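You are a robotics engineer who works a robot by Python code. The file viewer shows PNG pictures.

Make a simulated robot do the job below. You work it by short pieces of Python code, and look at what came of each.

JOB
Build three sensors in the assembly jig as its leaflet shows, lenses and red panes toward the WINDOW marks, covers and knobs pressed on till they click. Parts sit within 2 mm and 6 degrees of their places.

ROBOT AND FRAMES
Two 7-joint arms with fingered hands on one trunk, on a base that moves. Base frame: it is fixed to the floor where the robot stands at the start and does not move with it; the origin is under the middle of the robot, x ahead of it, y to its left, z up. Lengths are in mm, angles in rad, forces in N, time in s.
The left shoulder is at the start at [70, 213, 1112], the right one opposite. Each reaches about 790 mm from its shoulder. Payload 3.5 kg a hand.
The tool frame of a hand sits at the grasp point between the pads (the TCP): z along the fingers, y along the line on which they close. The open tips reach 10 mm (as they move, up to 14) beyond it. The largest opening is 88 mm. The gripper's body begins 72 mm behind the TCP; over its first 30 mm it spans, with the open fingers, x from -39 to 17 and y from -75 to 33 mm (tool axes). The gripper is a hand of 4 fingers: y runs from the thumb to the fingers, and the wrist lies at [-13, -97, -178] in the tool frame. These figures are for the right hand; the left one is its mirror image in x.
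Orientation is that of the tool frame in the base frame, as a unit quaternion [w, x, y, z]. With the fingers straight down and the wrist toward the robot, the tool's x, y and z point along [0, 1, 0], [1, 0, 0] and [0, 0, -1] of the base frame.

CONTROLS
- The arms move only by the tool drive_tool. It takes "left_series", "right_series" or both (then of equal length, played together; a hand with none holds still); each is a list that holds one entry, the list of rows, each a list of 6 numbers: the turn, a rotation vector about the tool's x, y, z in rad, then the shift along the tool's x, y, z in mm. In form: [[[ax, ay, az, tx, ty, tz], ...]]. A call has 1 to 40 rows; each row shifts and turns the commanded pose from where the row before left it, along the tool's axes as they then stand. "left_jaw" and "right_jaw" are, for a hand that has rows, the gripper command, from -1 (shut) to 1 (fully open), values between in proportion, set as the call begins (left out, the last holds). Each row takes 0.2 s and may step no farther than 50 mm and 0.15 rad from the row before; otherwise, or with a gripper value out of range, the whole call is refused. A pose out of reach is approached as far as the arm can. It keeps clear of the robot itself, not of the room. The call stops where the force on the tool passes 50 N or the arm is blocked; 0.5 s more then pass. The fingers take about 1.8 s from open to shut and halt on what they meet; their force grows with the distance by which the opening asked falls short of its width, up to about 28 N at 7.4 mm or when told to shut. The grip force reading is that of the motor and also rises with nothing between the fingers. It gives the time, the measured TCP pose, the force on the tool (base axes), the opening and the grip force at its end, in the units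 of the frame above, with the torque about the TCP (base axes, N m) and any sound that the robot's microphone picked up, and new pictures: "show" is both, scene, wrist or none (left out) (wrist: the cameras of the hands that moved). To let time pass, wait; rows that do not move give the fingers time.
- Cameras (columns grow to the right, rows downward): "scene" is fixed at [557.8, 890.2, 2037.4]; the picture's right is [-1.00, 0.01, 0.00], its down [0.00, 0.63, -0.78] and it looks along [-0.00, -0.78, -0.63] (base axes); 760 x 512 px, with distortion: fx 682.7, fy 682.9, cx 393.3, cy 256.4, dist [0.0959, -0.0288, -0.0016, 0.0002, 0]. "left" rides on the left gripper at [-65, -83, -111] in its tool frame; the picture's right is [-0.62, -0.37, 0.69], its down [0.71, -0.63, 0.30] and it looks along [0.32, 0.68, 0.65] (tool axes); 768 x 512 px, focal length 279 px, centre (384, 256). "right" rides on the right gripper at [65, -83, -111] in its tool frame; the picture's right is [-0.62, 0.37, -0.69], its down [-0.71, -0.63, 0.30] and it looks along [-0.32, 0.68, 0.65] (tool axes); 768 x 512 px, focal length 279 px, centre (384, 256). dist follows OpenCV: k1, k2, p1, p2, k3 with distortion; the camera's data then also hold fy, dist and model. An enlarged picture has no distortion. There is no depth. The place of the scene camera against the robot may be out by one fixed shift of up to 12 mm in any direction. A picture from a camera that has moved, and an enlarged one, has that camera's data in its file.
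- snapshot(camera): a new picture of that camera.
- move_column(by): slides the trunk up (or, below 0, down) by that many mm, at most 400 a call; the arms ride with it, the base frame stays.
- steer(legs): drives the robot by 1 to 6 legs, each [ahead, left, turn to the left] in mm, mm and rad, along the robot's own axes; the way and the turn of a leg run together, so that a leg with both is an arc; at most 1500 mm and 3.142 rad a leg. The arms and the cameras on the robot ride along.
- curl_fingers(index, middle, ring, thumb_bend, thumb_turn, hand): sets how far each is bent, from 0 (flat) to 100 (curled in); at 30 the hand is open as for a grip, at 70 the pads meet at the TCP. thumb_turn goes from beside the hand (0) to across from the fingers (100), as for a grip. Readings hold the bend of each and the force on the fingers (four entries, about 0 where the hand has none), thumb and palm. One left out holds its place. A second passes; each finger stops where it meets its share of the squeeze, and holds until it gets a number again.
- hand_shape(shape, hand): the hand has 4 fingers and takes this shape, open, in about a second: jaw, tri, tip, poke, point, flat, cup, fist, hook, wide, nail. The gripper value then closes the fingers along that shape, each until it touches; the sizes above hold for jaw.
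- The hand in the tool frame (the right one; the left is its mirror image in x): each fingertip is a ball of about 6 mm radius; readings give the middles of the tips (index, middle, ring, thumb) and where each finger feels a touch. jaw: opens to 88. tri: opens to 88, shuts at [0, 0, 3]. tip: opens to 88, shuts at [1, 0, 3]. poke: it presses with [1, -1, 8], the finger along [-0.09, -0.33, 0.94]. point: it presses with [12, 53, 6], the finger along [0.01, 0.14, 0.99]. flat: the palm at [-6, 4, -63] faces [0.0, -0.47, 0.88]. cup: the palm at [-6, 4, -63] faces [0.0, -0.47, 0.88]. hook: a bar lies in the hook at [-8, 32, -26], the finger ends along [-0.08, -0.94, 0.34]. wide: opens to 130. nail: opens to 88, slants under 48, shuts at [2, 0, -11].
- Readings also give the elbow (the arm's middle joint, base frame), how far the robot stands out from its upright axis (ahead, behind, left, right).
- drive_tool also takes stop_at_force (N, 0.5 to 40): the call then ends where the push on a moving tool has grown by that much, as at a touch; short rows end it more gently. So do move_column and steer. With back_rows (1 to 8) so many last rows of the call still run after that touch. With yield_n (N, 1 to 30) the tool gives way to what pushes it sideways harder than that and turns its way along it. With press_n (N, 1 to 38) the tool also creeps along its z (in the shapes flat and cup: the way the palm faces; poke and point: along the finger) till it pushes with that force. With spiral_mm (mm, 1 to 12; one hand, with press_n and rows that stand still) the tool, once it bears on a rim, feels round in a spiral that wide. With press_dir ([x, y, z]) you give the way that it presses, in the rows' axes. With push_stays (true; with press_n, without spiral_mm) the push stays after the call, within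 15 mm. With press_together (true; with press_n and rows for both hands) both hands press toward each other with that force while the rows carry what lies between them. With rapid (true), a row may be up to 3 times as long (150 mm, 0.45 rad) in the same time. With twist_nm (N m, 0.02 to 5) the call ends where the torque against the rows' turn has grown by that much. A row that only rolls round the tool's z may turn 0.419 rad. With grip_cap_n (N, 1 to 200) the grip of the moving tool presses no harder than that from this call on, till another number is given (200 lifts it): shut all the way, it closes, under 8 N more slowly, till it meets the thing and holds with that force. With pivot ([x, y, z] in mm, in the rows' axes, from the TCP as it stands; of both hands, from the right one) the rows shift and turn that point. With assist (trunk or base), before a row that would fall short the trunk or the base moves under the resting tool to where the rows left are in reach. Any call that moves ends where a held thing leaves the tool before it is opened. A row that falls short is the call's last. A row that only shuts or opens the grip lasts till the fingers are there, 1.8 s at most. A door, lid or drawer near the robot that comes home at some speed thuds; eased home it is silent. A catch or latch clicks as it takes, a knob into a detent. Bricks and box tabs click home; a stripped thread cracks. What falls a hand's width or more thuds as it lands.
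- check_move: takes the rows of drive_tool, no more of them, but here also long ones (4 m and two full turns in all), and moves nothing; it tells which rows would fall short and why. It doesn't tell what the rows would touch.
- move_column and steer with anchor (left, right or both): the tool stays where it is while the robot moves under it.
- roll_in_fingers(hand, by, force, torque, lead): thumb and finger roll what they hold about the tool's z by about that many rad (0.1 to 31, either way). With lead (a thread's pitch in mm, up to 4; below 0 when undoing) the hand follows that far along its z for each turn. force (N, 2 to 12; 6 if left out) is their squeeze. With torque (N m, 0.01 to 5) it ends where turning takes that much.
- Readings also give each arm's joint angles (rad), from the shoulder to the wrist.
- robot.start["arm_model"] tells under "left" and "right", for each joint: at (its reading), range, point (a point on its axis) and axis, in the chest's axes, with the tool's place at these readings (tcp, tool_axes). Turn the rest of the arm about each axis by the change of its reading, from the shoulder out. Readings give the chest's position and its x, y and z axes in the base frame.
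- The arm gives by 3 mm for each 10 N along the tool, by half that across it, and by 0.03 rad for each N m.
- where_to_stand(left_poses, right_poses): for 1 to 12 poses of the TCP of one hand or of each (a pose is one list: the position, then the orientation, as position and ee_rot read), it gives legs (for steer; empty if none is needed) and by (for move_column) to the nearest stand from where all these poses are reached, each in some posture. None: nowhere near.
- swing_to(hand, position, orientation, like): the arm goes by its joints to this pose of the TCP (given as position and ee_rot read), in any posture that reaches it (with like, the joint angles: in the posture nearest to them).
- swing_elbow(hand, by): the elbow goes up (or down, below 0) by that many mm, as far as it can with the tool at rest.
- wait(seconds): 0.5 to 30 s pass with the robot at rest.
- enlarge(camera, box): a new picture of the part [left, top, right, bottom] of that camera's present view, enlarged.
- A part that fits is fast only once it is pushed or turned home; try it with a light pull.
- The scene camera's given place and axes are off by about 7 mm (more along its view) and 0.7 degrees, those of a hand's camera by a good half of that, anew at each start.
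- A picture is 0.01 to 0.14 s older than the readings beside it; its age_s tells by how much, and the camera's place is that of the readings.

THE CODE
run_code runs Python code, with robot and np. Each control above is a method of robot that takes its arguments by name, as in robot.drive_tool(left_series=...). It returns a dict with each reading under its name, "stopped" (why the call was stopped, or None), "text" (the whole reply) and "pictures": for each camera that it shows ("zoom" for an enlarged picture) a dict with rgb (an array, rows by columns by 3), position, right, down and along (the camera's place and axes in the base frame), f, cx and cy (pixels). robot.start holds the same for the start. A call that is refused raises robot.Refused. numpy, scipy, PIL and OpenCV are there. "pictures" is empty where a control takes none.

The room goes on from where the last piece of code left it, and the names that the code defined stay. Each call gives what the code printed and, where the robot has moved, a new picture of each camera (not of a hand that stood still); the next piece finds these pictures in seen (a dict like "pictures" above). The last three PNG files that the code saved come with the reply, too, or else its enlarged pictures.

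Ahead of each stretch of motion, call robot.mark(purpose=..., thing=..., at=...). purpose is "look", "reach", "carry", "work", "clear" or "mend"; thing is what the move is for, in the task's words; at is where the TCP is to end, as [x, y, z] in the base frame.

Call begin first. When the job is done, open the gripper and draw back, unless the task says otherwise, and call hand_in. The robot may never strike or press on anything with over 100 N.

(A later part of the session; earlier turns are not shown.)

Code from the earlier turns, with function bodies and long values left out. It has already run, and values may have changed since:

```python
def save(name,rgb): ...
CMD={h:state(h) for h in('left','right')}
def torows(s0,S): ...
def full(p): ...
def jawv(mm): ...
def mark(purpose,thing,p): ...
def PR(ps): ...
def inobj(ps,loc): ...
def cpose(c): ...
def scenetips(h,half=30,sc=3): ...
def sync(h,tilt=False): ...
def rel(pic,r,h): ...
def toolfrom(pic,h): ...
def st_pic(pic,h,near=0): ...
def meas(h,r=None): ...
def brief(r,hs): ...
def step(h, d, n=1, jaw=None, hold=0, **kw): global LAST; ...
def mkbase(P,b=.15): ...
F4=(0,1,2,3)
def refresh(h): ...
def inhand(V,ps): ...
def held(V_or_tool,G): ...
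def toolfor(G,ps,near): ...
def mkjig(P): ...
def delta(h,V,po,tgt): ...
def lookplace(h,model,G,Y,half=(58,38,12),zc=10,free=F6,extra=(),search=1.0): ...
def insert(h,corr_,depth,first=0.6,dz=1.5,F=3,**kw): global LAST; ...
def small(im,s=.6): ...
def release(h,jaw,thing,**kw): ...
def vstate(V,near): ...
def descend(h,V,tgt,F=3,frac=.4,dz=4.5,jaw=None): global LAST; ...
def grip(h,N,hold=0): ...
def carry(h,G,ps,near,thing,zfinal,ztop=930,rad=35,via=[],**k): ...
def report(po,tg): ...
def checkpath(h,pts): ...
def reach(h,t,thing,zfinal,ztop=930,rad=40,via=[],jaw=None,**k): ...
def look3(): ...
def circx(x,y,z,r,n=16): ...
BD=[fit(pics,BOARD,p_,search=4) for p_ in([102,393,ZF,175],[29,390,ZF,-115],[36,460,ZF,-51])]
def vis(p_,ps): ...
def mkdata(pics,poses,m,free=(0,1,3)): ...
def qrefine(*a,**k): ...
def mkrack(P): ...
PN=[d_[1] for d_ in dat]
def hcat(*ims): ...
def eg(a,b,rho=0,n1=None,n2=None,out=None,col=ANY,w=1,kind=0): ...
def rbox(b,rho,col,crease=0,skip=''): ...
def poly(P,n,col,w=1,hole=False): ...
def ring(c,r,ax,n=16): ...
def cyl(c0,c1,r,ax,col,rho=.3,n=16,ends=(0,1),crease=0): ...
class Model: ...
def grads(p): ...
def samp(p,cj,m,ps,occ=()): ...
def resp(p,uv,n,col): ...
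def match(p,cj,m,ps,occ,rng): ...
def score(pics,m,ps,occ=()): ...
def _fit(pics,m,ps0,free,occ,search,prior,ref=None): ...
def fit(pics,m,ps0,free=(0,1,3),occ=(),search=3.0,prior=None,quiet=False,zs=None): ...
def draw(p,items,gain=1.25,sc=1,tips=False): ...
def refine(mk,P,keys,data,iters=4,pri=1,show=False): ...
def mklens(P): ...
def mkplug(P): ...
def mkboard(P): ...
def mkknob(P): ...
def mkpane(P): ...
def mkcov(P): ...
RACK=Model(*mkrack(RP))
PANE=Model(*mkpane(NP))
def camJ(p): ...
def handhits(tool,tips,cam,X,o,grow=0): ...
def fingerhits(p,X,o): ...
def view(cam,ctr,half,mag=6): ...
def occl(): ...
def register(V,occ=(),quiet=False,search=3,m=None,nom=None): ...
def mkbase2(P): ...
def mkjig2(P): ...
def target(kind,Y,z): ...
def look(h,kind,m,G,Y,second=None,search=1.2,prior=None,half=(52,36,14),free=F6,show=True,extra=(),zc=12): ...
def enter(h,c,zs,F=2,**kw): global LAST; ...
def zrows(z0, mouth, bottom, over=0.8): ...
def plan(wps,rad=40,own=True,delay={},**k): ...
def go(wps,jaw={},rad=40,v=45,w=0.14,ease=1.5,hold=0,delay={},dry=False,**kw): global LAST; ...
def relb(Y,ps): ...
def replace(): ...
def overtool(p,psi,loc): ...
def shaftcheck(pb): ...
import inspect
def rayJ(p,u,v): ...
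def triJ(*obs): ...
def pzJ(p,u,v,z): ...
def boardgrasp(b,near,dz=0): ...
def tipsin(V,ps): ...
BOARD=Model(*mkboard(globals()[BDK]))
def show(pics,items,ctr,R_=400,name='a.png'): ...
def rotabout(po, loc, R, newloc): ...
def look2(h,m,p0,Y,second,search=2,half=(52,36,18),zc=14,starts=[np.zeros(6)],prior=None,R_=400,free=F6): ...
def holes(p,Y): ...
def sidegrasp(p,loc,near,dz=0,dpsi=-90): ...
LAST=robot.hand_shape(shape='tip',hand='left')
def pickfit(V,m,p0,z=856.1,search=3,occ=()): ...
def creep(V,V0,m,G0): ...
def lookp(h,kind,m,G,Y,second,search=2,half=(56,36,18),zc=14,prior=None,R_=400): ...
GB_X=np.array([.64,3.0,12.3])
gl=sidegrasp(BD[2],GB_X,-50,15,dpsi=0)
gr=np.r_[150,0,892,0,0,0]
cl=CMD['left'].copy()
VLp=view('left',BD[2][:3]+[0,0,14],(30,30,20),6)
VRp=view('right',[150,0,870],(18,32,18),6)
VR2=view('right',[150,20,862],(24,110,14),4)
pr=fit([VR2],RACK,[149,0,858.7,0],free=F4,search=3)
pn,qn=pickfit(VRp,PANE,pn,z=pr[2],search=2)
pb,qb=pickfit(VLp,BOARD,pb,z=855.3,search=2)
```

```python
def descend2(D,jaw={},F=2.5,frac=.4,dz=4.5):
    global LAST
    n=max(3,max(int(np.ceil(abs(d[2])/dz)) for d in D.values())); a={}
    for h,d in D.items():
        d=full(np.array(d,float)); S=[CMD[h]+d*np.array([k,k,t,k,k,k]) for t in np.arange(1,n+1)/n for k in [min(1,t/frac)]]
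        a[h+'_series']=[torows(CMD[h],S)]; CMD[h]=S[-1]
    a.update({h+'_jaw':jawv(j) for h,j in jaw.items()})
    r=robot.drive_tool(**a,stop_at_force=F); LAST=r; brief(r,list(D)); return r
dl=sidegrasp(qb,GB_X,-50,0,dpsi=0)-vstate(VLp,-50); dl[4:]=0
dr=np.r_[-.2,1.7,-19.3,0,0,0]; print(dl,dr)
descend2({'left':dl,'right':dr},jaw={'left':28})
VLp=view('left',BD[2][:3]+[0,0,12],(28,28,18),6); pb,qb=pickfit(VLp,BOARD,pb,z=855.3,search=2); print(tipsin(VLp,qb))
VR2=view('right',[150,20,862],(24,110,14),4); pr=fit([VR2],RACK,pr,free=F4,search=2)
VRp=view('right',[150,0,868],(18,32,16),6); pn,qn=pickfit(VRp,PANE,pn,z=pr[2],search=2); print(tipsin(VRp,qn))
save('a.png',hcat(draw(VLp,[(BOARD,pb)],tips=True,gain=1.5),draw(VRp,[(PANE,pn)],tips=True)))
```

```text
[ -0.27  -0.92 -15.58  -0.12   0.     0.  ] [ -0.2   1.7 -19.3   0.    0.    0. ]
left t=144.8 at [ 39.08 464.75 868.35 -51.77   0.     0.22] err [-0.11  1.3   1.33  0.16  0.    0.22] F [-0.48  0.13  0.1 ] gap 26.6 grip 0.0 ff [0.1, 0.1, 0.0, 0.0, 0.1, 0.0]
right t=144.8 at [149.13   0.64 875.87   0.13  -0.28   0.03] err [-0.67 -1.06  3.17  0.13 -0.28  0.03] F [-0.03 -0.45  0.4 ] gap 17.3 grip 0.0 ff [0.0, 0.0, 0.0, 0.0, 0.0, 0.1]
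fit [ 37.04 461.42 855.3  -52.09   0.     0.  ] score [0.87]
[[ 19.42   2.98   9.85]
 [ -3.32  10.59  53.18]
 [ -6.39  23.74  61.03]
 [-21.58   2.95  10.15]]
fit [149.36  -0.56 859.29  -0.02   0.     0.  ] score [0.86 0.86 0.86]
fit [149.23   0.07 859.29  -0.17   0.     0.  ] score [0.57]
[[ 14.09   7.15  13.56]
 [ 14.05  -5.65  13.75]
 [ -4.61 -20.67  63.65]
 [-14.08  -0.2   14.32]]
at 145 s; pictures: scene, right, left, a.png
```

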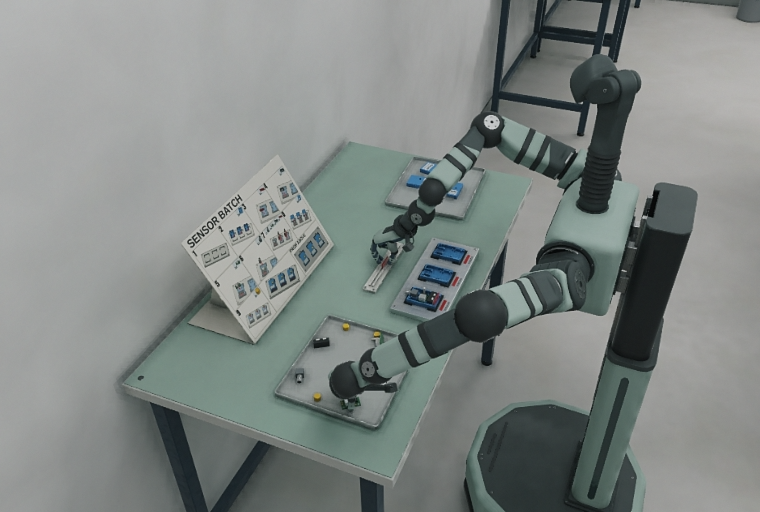

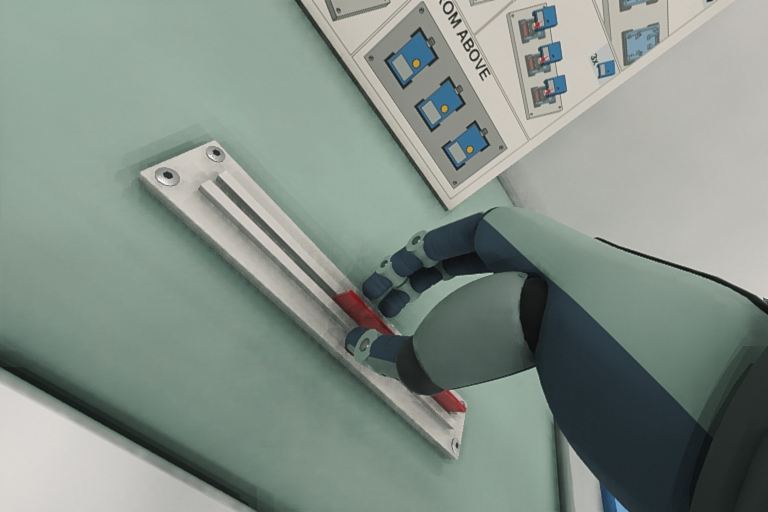

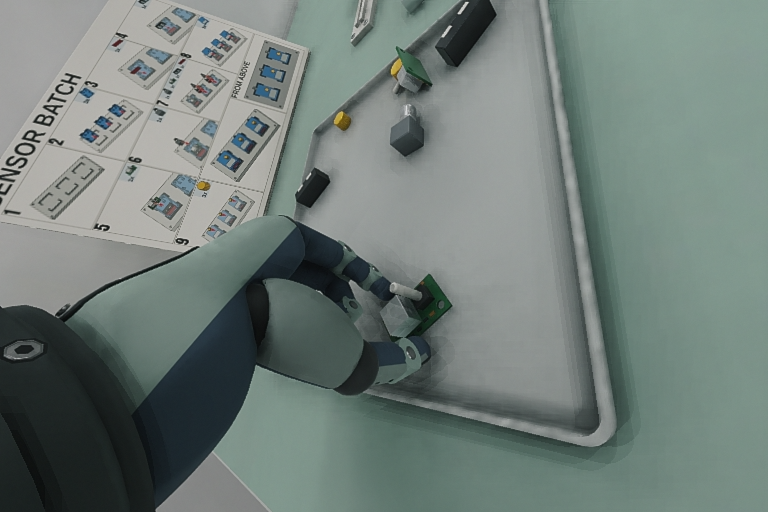

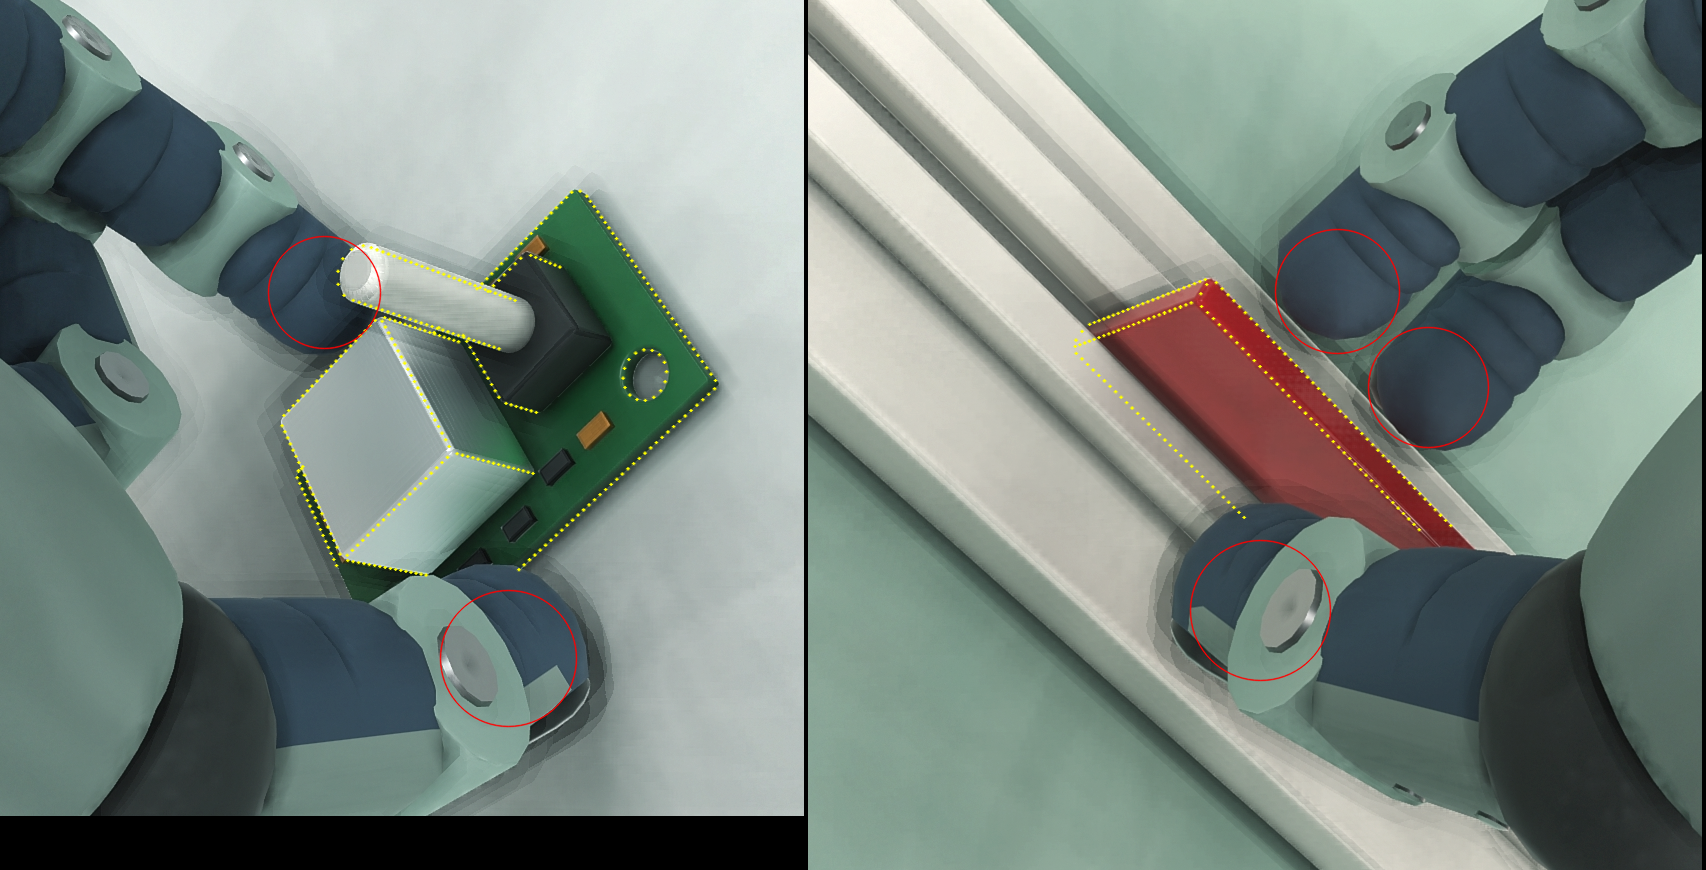

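```python
def step2(D,n=1,jaw={},hold=0,**kw):
    global LAST
    a={}
    for h,d in D.items():
        d=full(np.array(d,float)); S=[CMD[h]+d*(i+1)/n for i in range(n)]; a[h+'_series']=[torows(CMD[h],S)+[[0.]*6]*hold]; CMD[h]=S[-1]
    a.update({h+'_jaw':jawv(j) for h,j in jaw.items()})
    r=robot.drive_tool(**a,**kw); LAST=r; brief(r,list(D))
    for h in D: print('  ',r[h+'_fingertips'],r.get(h+'_touch'))
    return r
e=PR(pb)@np.array([1.2,0,0])
step2({'left':[e[0],e[1],-.6],'right':[0,0,-.7]},jaw={'left':0,'right':0},hold=3,grip_cap_n=6.5)
VLp=view('left',BD[2][:3]+[0,0,12],(28,28,18),6); pb,qb=pickfit(VLp,BOARD,pb,z=855.3,search=2); print(tipsin(VLp,qb),inhand(VLp,pb)[0])
VR2=view('right',[150,20,862],(24,110,14),4); pr=fit([VR2],RACK,pr,free=F4,search=2)
VRp=view('right',[150,0,868],(18,32,16),6); pn,qn=pickfit(VRp,PANE,pn,z=pr[2],search=2); print(tipsin(VRp,qn),inhand(VRp,pn)[0])
save('a.png',hcat(draw(VLp,[(BOARD,pb)],tips=True,gain=1.5),draw(VRp,[(PANE,pn)],tips=True)))
```

```text
left t=146.0 at [ 40.69 463.12 866.08 -51.73   0.02   0.19] err [ 0.76  0.62 -0.34  0.2   0.02  0.19] F [ 0.33  0.24 -0.2 ] gap 11.8 grip 6.6 ff [6.3, 0.1, 0.0, 0.0, 6.3, 0.0]
right t=146.0 at [148.6    1.4  873.78   0.19  -0.22   0.03] err [-1.2  -0.3   1.78  0.19 -0.22  0.03] F [ 0.99 -0.57  0.3 ] gap 1.5 grip 6.2 ff [0.5, 0.9, 0.1, 0.0, 1.2, 0.0]
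   [[-0.7, 11.2, 4.0], [8.2, -3.0, -41.9], [21.5, -6.7, -47.5], [0.0, -12.7, 1.5]] [[-1.3, 8.1, 3.4], None, None, [0.6, -7.6, 2.5]]
   [[6.9, 5.2, 2.8], [-7.1, 4.0, 2.9], [-21.2, -5.4, -47.1], [-0.4, -9.3, 1.8]] [[7.2, -0.5, 3.6], [-6.7, -1.3, 4.0], None, [-0.1, -4.2, 3.1]]
fit [ 36.88 461.38 855.3  -53.39   0.     0.  ] score [0.82]
[[ 13.1    3.36   6.77]
 [ -1.33  11.7   52.71]
 [ -5.41  24.87  58.35]
 [-10.81   3.36   9.28]] [-4.1  -0.99 10.77]
fit [148.65  -0.36 857.64   0.03   0.     0.  ] score [0.86 0.86 0.86]
fit [146.9    0.64 857.64  -0.53   0.     0.  ] score [0.45]
[[  7.81   7.75  13.37]
 [  6.78  -6.26  13.26]
 [ -2.63 -20.51  63.21]
 [ -6.6    0.27  14.31]] [-0.76 -1.76 16.13]
at 146 s; pictures: scene, right, left, a.png
```

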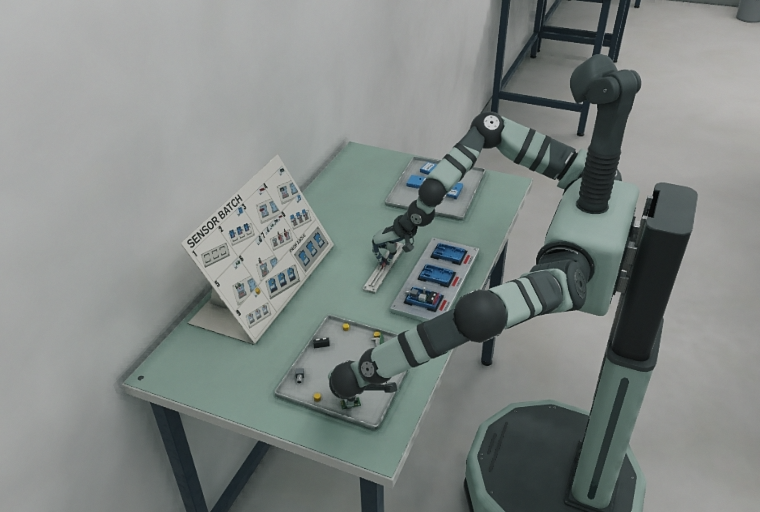

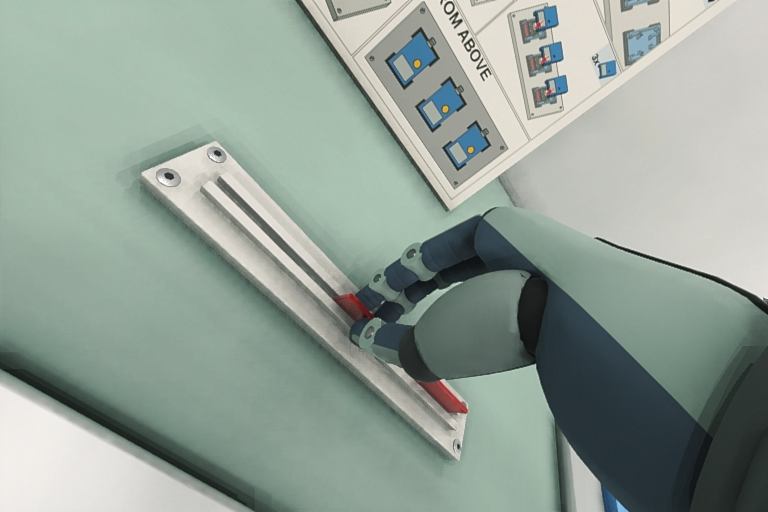

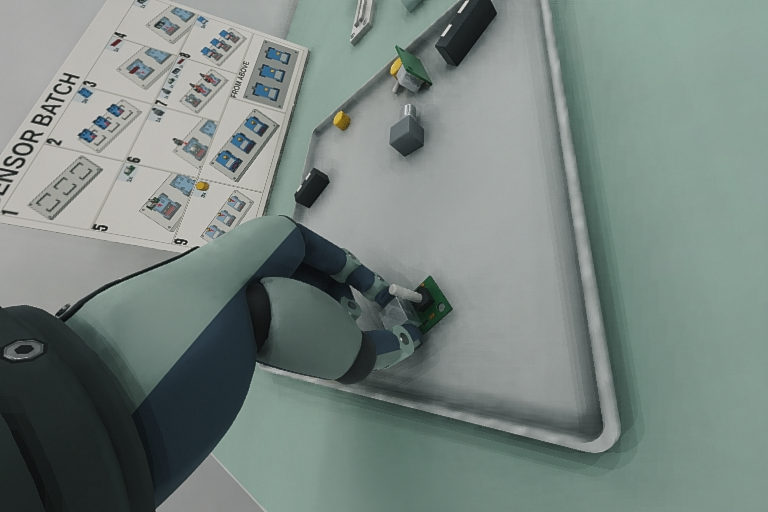

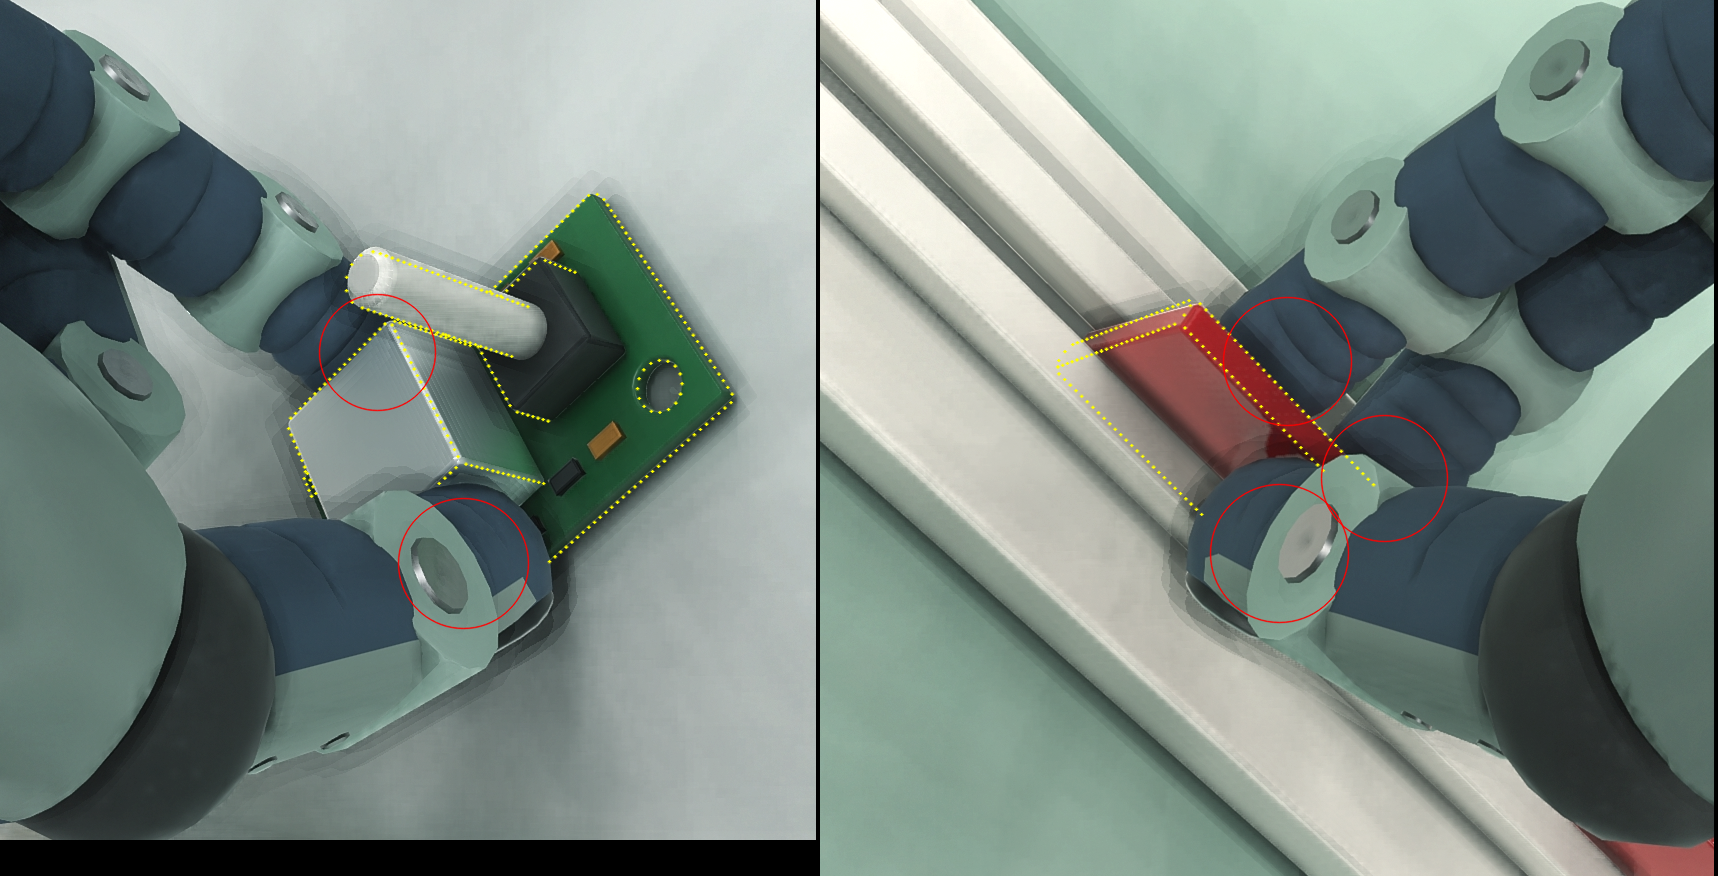

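```python
GBd=inhand(VLp,pb); GBd=(GBd[0]+[.6,.8,1.0],GBd[1]); GPn=(np.array([-.7,-1.2,16.1]),inhand(VRp,np.r_[pn[:3],0,0,0])[1]); V0=VLp
mark('carry','red pane and circuit board',toolfor(GPn,target('pane',0,7),0))
a={}
for h,zs in (('left',(2,6,12,18,24)),('right',(0,0,3,8,16))):
    S=[CMD[h]+[0,0,z,0,0,0] for z in zs]; a[h+'_series']=[torows(CMD[h],S)]; CMD[h]=S[-1]
r=robot.drive_tool(**a); LAST=r; brief(r,['left','right']); print(r.get('left_touch'),r.get('right_touch'))
VLp=view('left',BD[2][:3]+[0,0,36],(28,28,18),6); p=creep(VLp,V0,BOARD,GBd)
VRp=view('right',[150,0,884],(18,32,16),6); pn=fit([VRp],PANE,held(VRp,GPn),free=(0,1,3,5),search=2); print(inhand(VRp,pn)[0])
save('a.png',hcat(draw(VLp,[(BOARD,p)],tips=True,gain=1.5),draw(VRp,[(PANE,pn)],tips=True)))
```

```text
left t=147.5 at [ 38.44 463.77 890.45 -51.74   0.09   0.25] err [-1.49  1.26  0.03  0.2   0.09  0.25] F [-0.15 -0.17 -0.3 ] gap 7.6 grip 6.8 ff [6.9, 0.1, 0.1, 0.0, 7.0, 0.0]
right t=147.5 at [150.17   1.38 891.26   0.08  -0.17   0.17] err [ 0.37 -0.32  3.26  0.08 -0.17  0.17] F [-0.63 -0.04  0.1 ] gap 0.4 grip 6.5 ff [2.4, 3.3, 0.0, 0.0, 5.7, 0.1]
[[-0.1, 8.0, 4.9], None, None, [-0.6, -8.6, 3.1]] [[8.1, 0.4, 2.5], [-6.4, -0.6, 2.7], None, [0.3, -3.5, 2.1]]
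creep [-0.37 -0.14 -0.  ] [ 1.48  1.4  -2.54] score 0.7939548613674791
fit [149.12   0.23 875.15  -6.57   0.13   1.46] score [0.75]
[-1.19 -1.1  16.1 ]
at 147 s; pictures: scene, right, left, a.png
```

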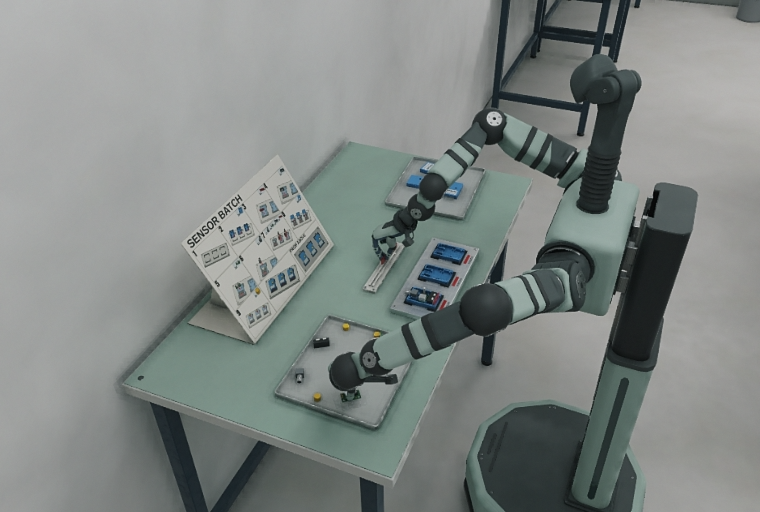

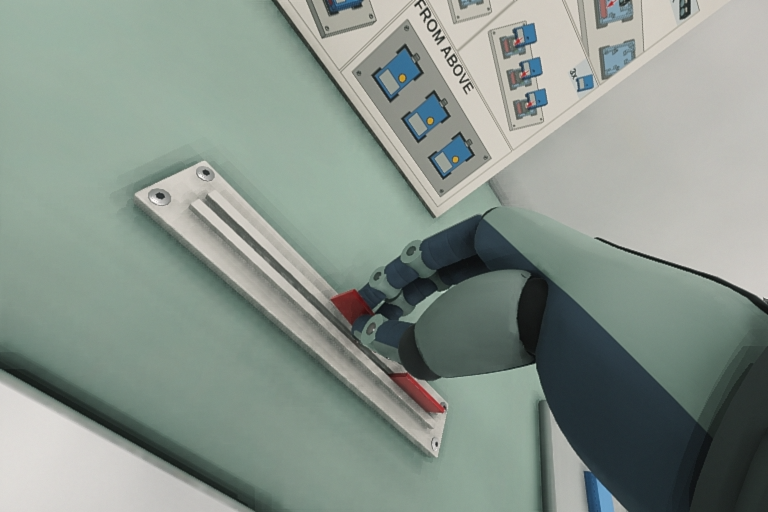

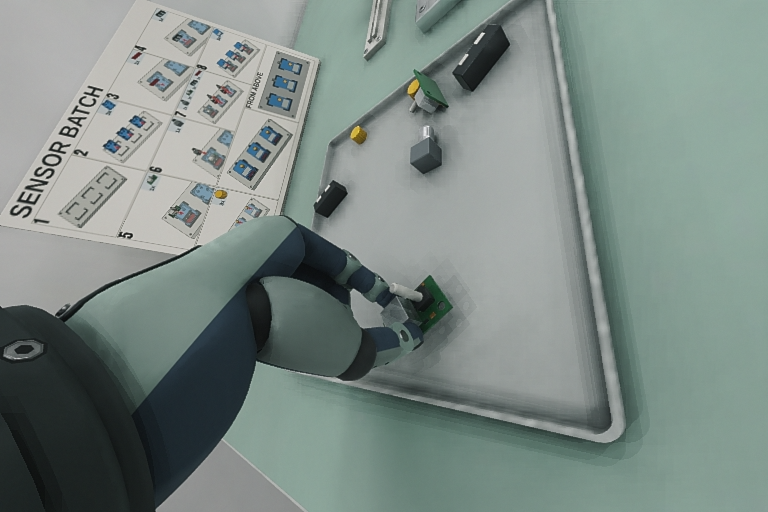

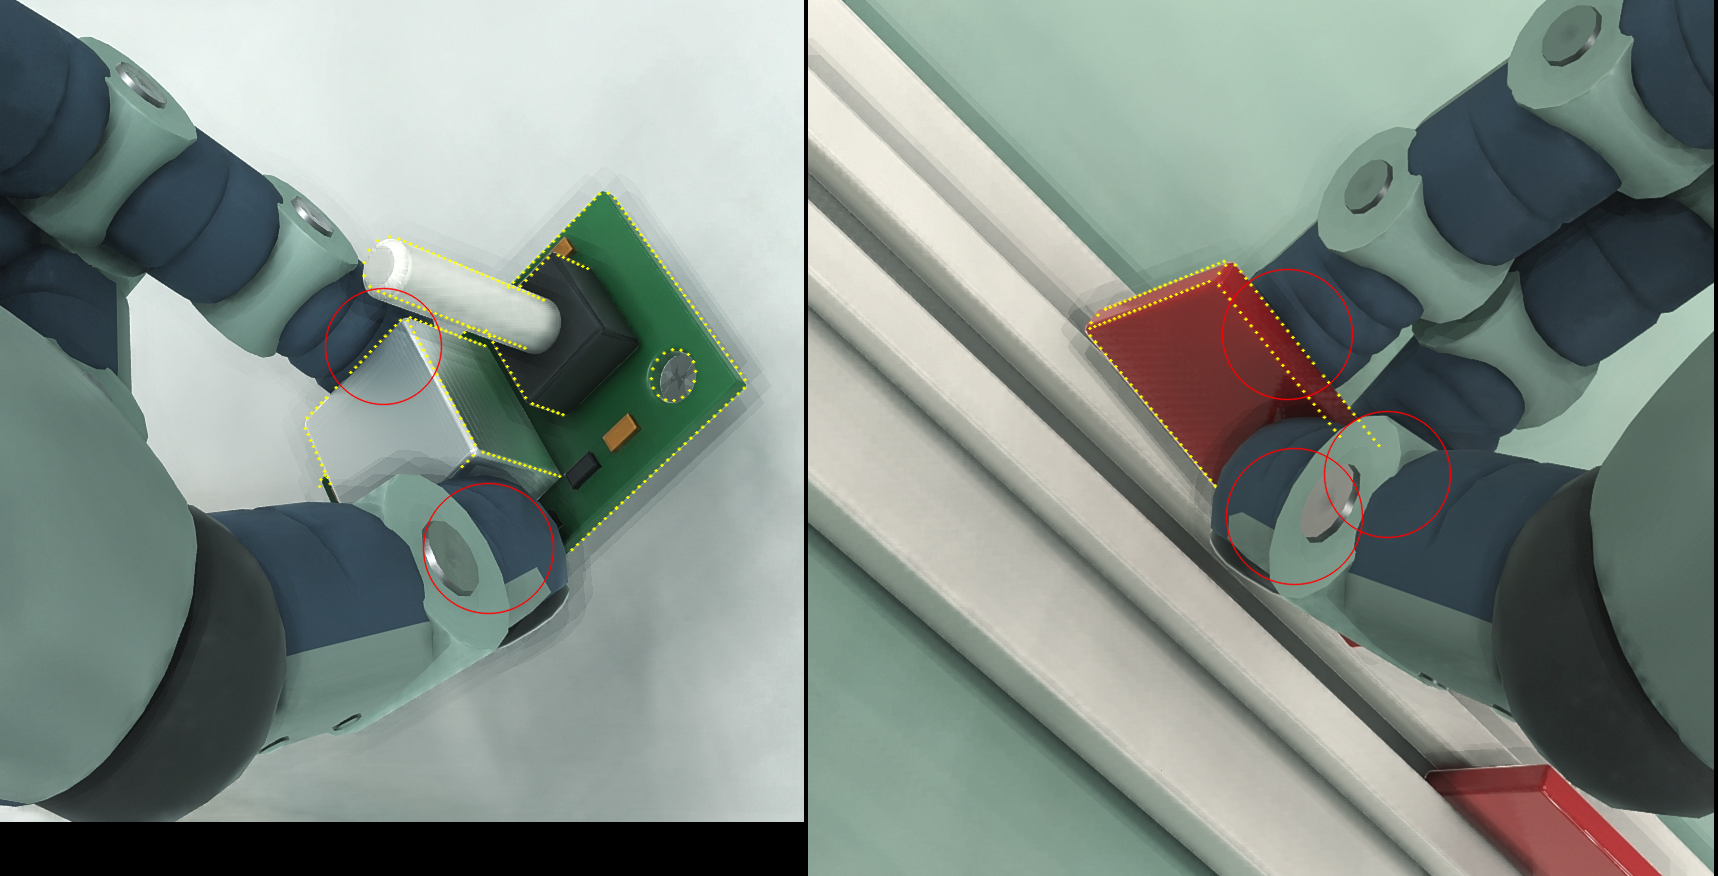

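```python
GPn=inhand(VRp,np.r_[pn[:4],0,0]); GBd=inhand(VLp,np.r_[p[:4],0,0])
tg=target('pane',0,19); tr=toolfor(GPn,tg,0); print(tr)
sync('left'); sync('right'); cl=CMD['left'].copy(); cr=CMD['right'].copy()
mark('carry','red pane',tr+[0,0,-12,0,0,0])
go({'right':[np.r_[cr[:2],916,cr[3:]],np.r_[tr[:2],916,tr[3:]],tr],'left':[np.r_[cl[:2],925,cl[3:]],[10,195,925,-52]]},rad={'right':18,'left':30},hold=2)
print(LAST.get('left_touch'),LAST.get('right_touch'))
V,po,off,pics=lookp('right','pane',PANE,GPn,0,'left',search=2,half=(52,36,20))
```

```text
[-31.77   1.81 901.11   6.65  -0.17   0.17]
right t=150.3 at [-33.55   1.01 898.82   6.4   -0.03   0.37] err [-1.78 -0.8  -2.29 -0.25  0.14  0.21] F [0.59 0.67 0.7 ] gap 0.4 grip 6.9 ff [2.4, 3.3, 0.0, 0.1, 5.8, 0.0]
left t=150.3 at [  9.88 193.47 923.47 -51.8   -0.     0.14] err [-0.12 -1.53 -1.53  0.2  -0.    0.14] F [ 0.08 -0.18  0.3 ] gap 7.6 grip 6.8 ff [7.0, 0.1, 0.1, 0.0, 7.0, 0.0]
[[-0.8, 7.8, 3.4], None, None, [0.3, -7.7, 2.9]] [[8.6, 1.0, 2.7], [-6.9, -0.6, 3.6], None, [0.3, -3.4, 2.1]]
  reg right [-1.21 -0.66  0.32 -0.03] [ 0.01 -0.    0.   -0.   -0.01 -0.02] score 1.08
  reg left [-0.45 -1.22  0.41  0.04] [ 0.07 -0.29 -0.19 -0.02 -0.12 -0.07] score 1.16
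  base [  0.43   0.42 866.    -0.1 ]
fit [-33.51   1.07 882.56   1.13   1.84   2.49] [0.84]
   OFF [-0.84  0.6  16.56] yaw 1.22 tilt [1.84 2.49]
   inhand [-0.55 -1.24 15.95] [1.61 2.33 1.31]
at 150 s; pictures: scene, right, left, a.png
```

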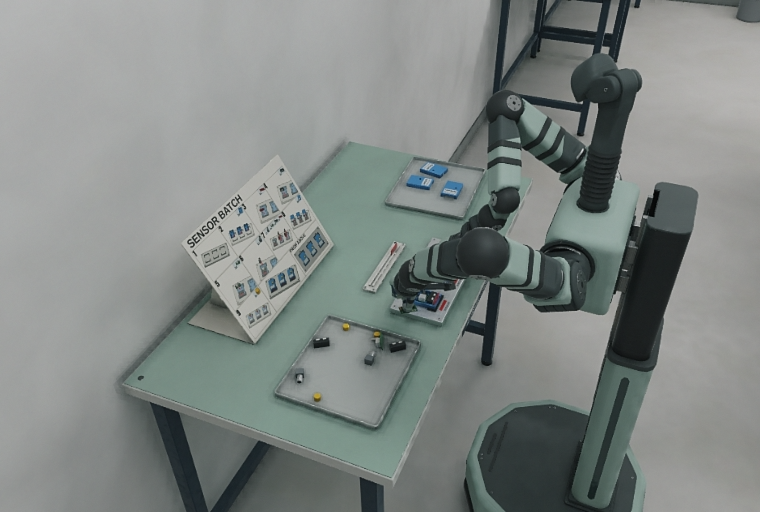

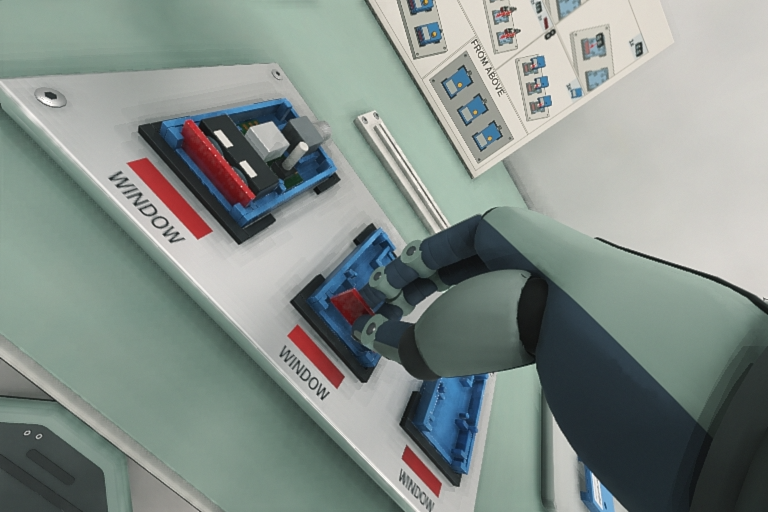

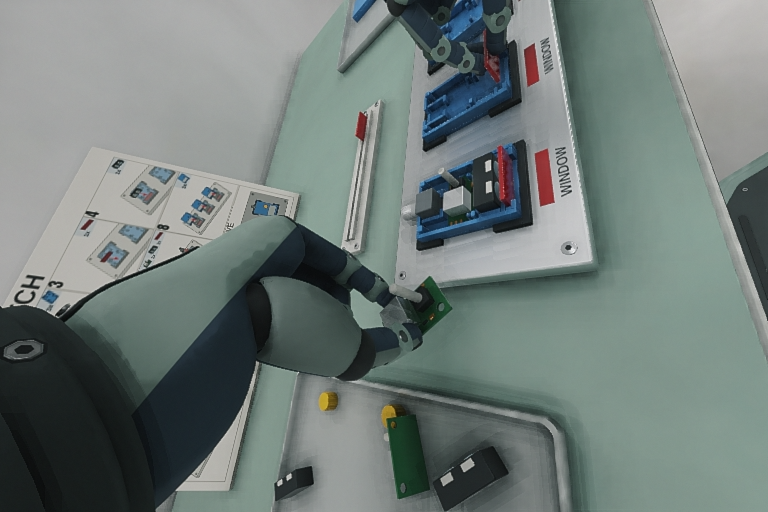

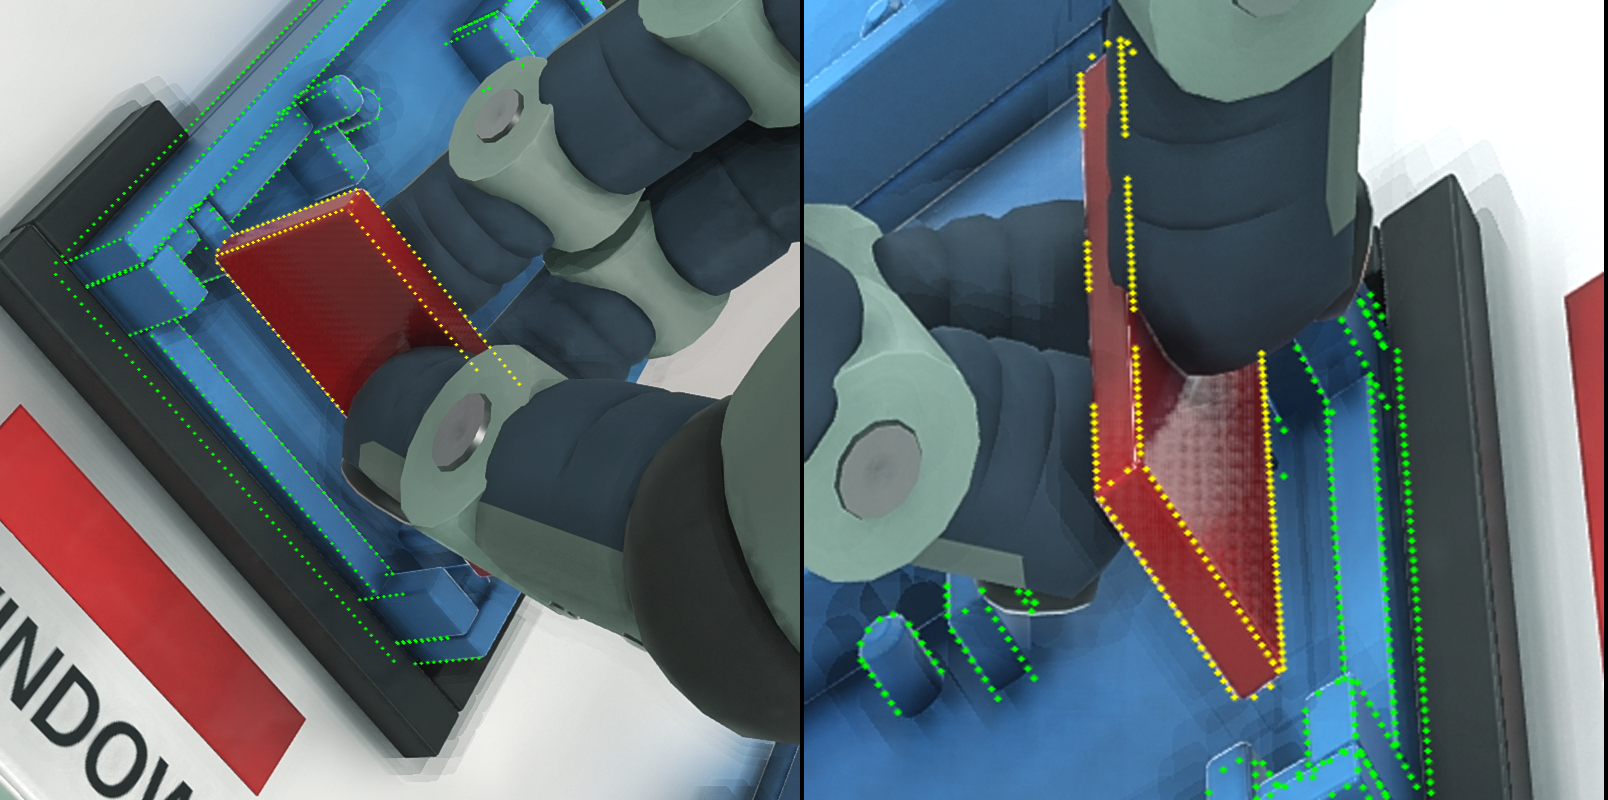

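```python
GPn=inhand(V,po)
tg=target('pane',0,14.2); d=delta('right',V,po,tg); d[:2]-=np.array([-.5,-.2])*-1*0; d[0]-=.4; print(d)
step('right',d,n=3,stop_at_force=2.5)
V,po,off,pics=lookp('right','pane',PANE,GPn,0,'left',search=1.5,half=(52,36,20))
```

```text
[-0.24 -0.11 -2.35 -1.17 -2.31 -2.07]
right t=151.4 at [-31.83   0.97 897.73   5.46  -2.73  -1.82] err [ 0.18 -0.73 -1.02 -0.02 -0.26  0.08] F [-0.17  0.69  0.3 ] gap 1.1 grip 6.5 ff [2.5, 3.6, 0.0, 0.1, 6.1, 0.1]
  reg right [ 0.11  0.29  0.73 -0.1 ] [-0.   -0.    0.02  0.01  0.04 -0.02] score 1.08
  reg left [-0.43 -1.23  0.45  0.03] [ 0.07 -0.3  -0.2  -0.02 -0.12 -0.06] score 1.13
  base [  0.43   0.41 866.    -0.1 ]
fit [-32.43  -1.36 881.42  -2.92  -3.16  -1.24] [0.87]
   OFF [ 0.25 -1.83 15.42] yaw -2.82 tilt [-3.16 -1.24]
   inhand [-1.45 -1.42 15.58] [-3.06 -0.74 -3.15]
at 151 s; pictures: scene, a.png
```

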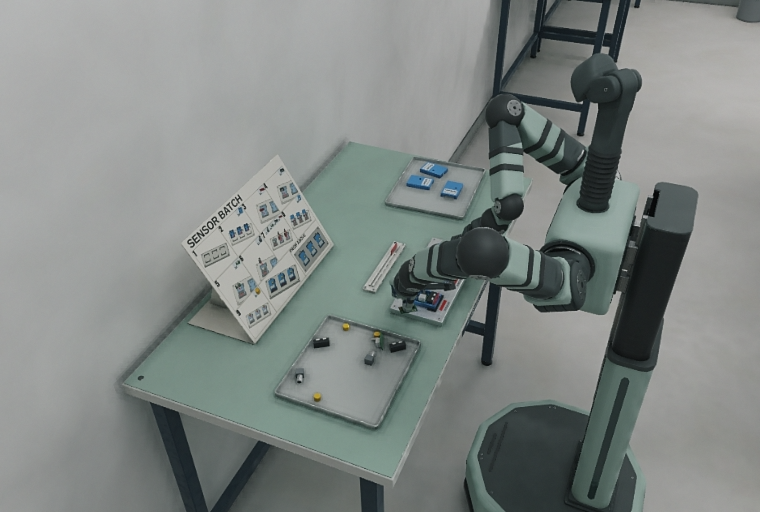

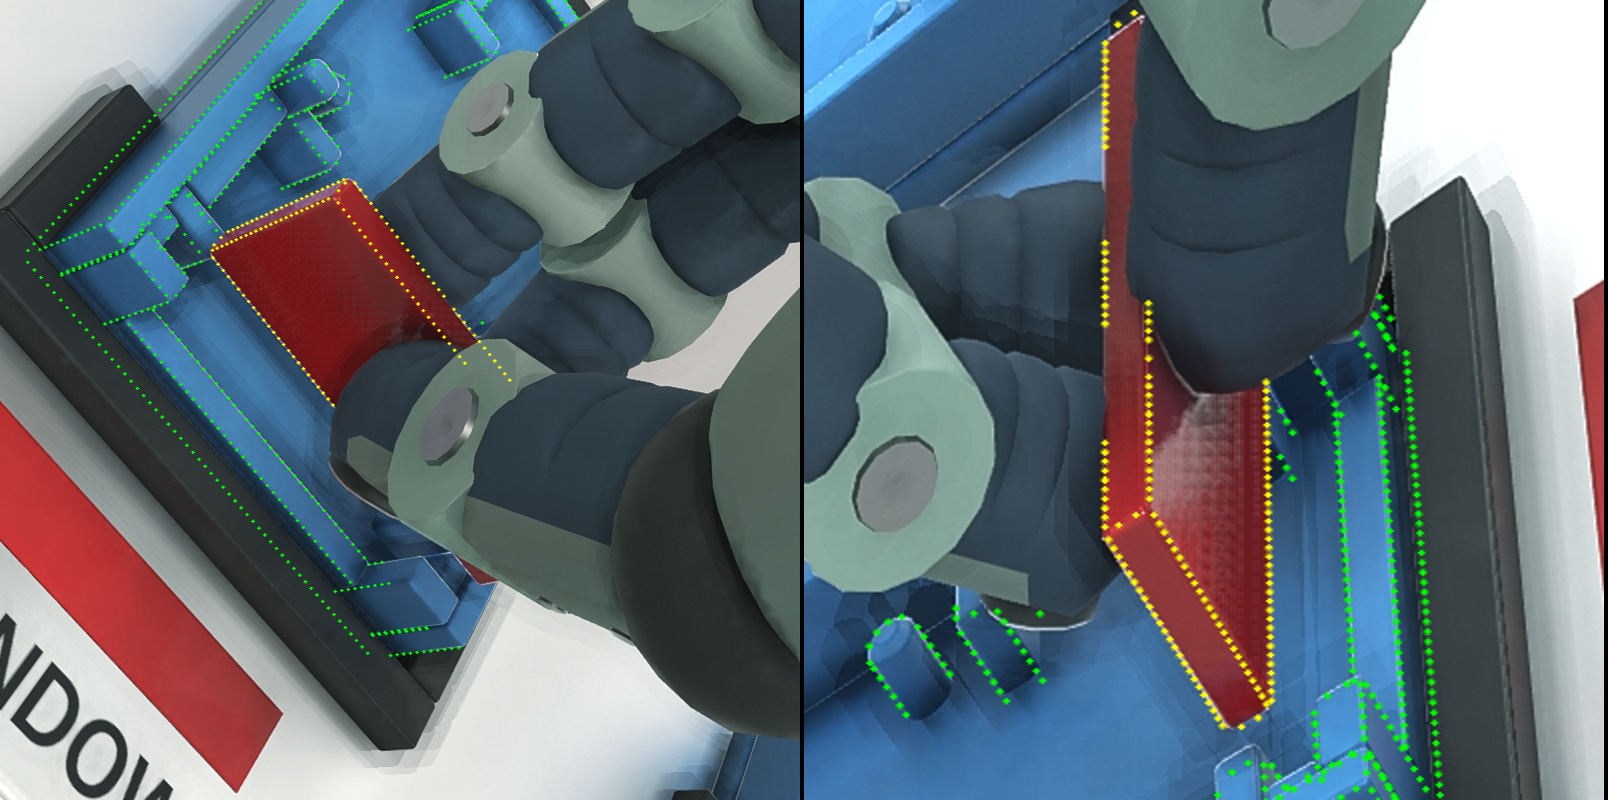

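```python
GPn=inhand(V,po)
tg=target('pane',0,13.6); d=delta('right',V,po,tg); print(d)
step('right',d,n=3,stop_at_force=2.5); print(LAST.get('right_touch'))
V,po,off,pics=lookp('right','pane',PANE,GPn,0,'left',search=1.5,half=(52,36,20))
```

```text
[-0.01  0.99 -1.74  2.79  0.76  3.31]
right t=152.5 at [-33.12   2.16 895.56   8.17  -1.59   1.42] err [-1.1  -0.53 -1.46 -0.1   0.13  0.02] F [ 0.19 -0.46 -0.6 ] gap 0.2 grip 5.9 ff [2.4, 3.5, 0.1, 0.0, 5.7, 0.0]
[[8.5, 0.6, 2.9], [-6.3, -0.7, 2.5], None, [-0.8, -3.1, 2.8]]
  reg right [-0.46  0.06  0.28 -0.05] [-0.01  0.   -0.01  0.    0.01  0.03] score 1.09
  reg left [-0.43 -1.17  0.38  0.04] [ 0.07 -0.3  -0.2  -0.01 -0.11 -0.07] score 1.16
  base [  0.43   0.42 866.    -0.1 ]
fit [-33.3    1.26 879.08   1.78   1.86   0.54] [0.85]
   OFF [-0.63  0.79 13.08] yaw 1.88 tilt [1.86 0.54]
   inhand [-1.12 -1.2  16.13] [1.94 0.25 1.99]
at 153 s; pictures: scene, right, a.png
```

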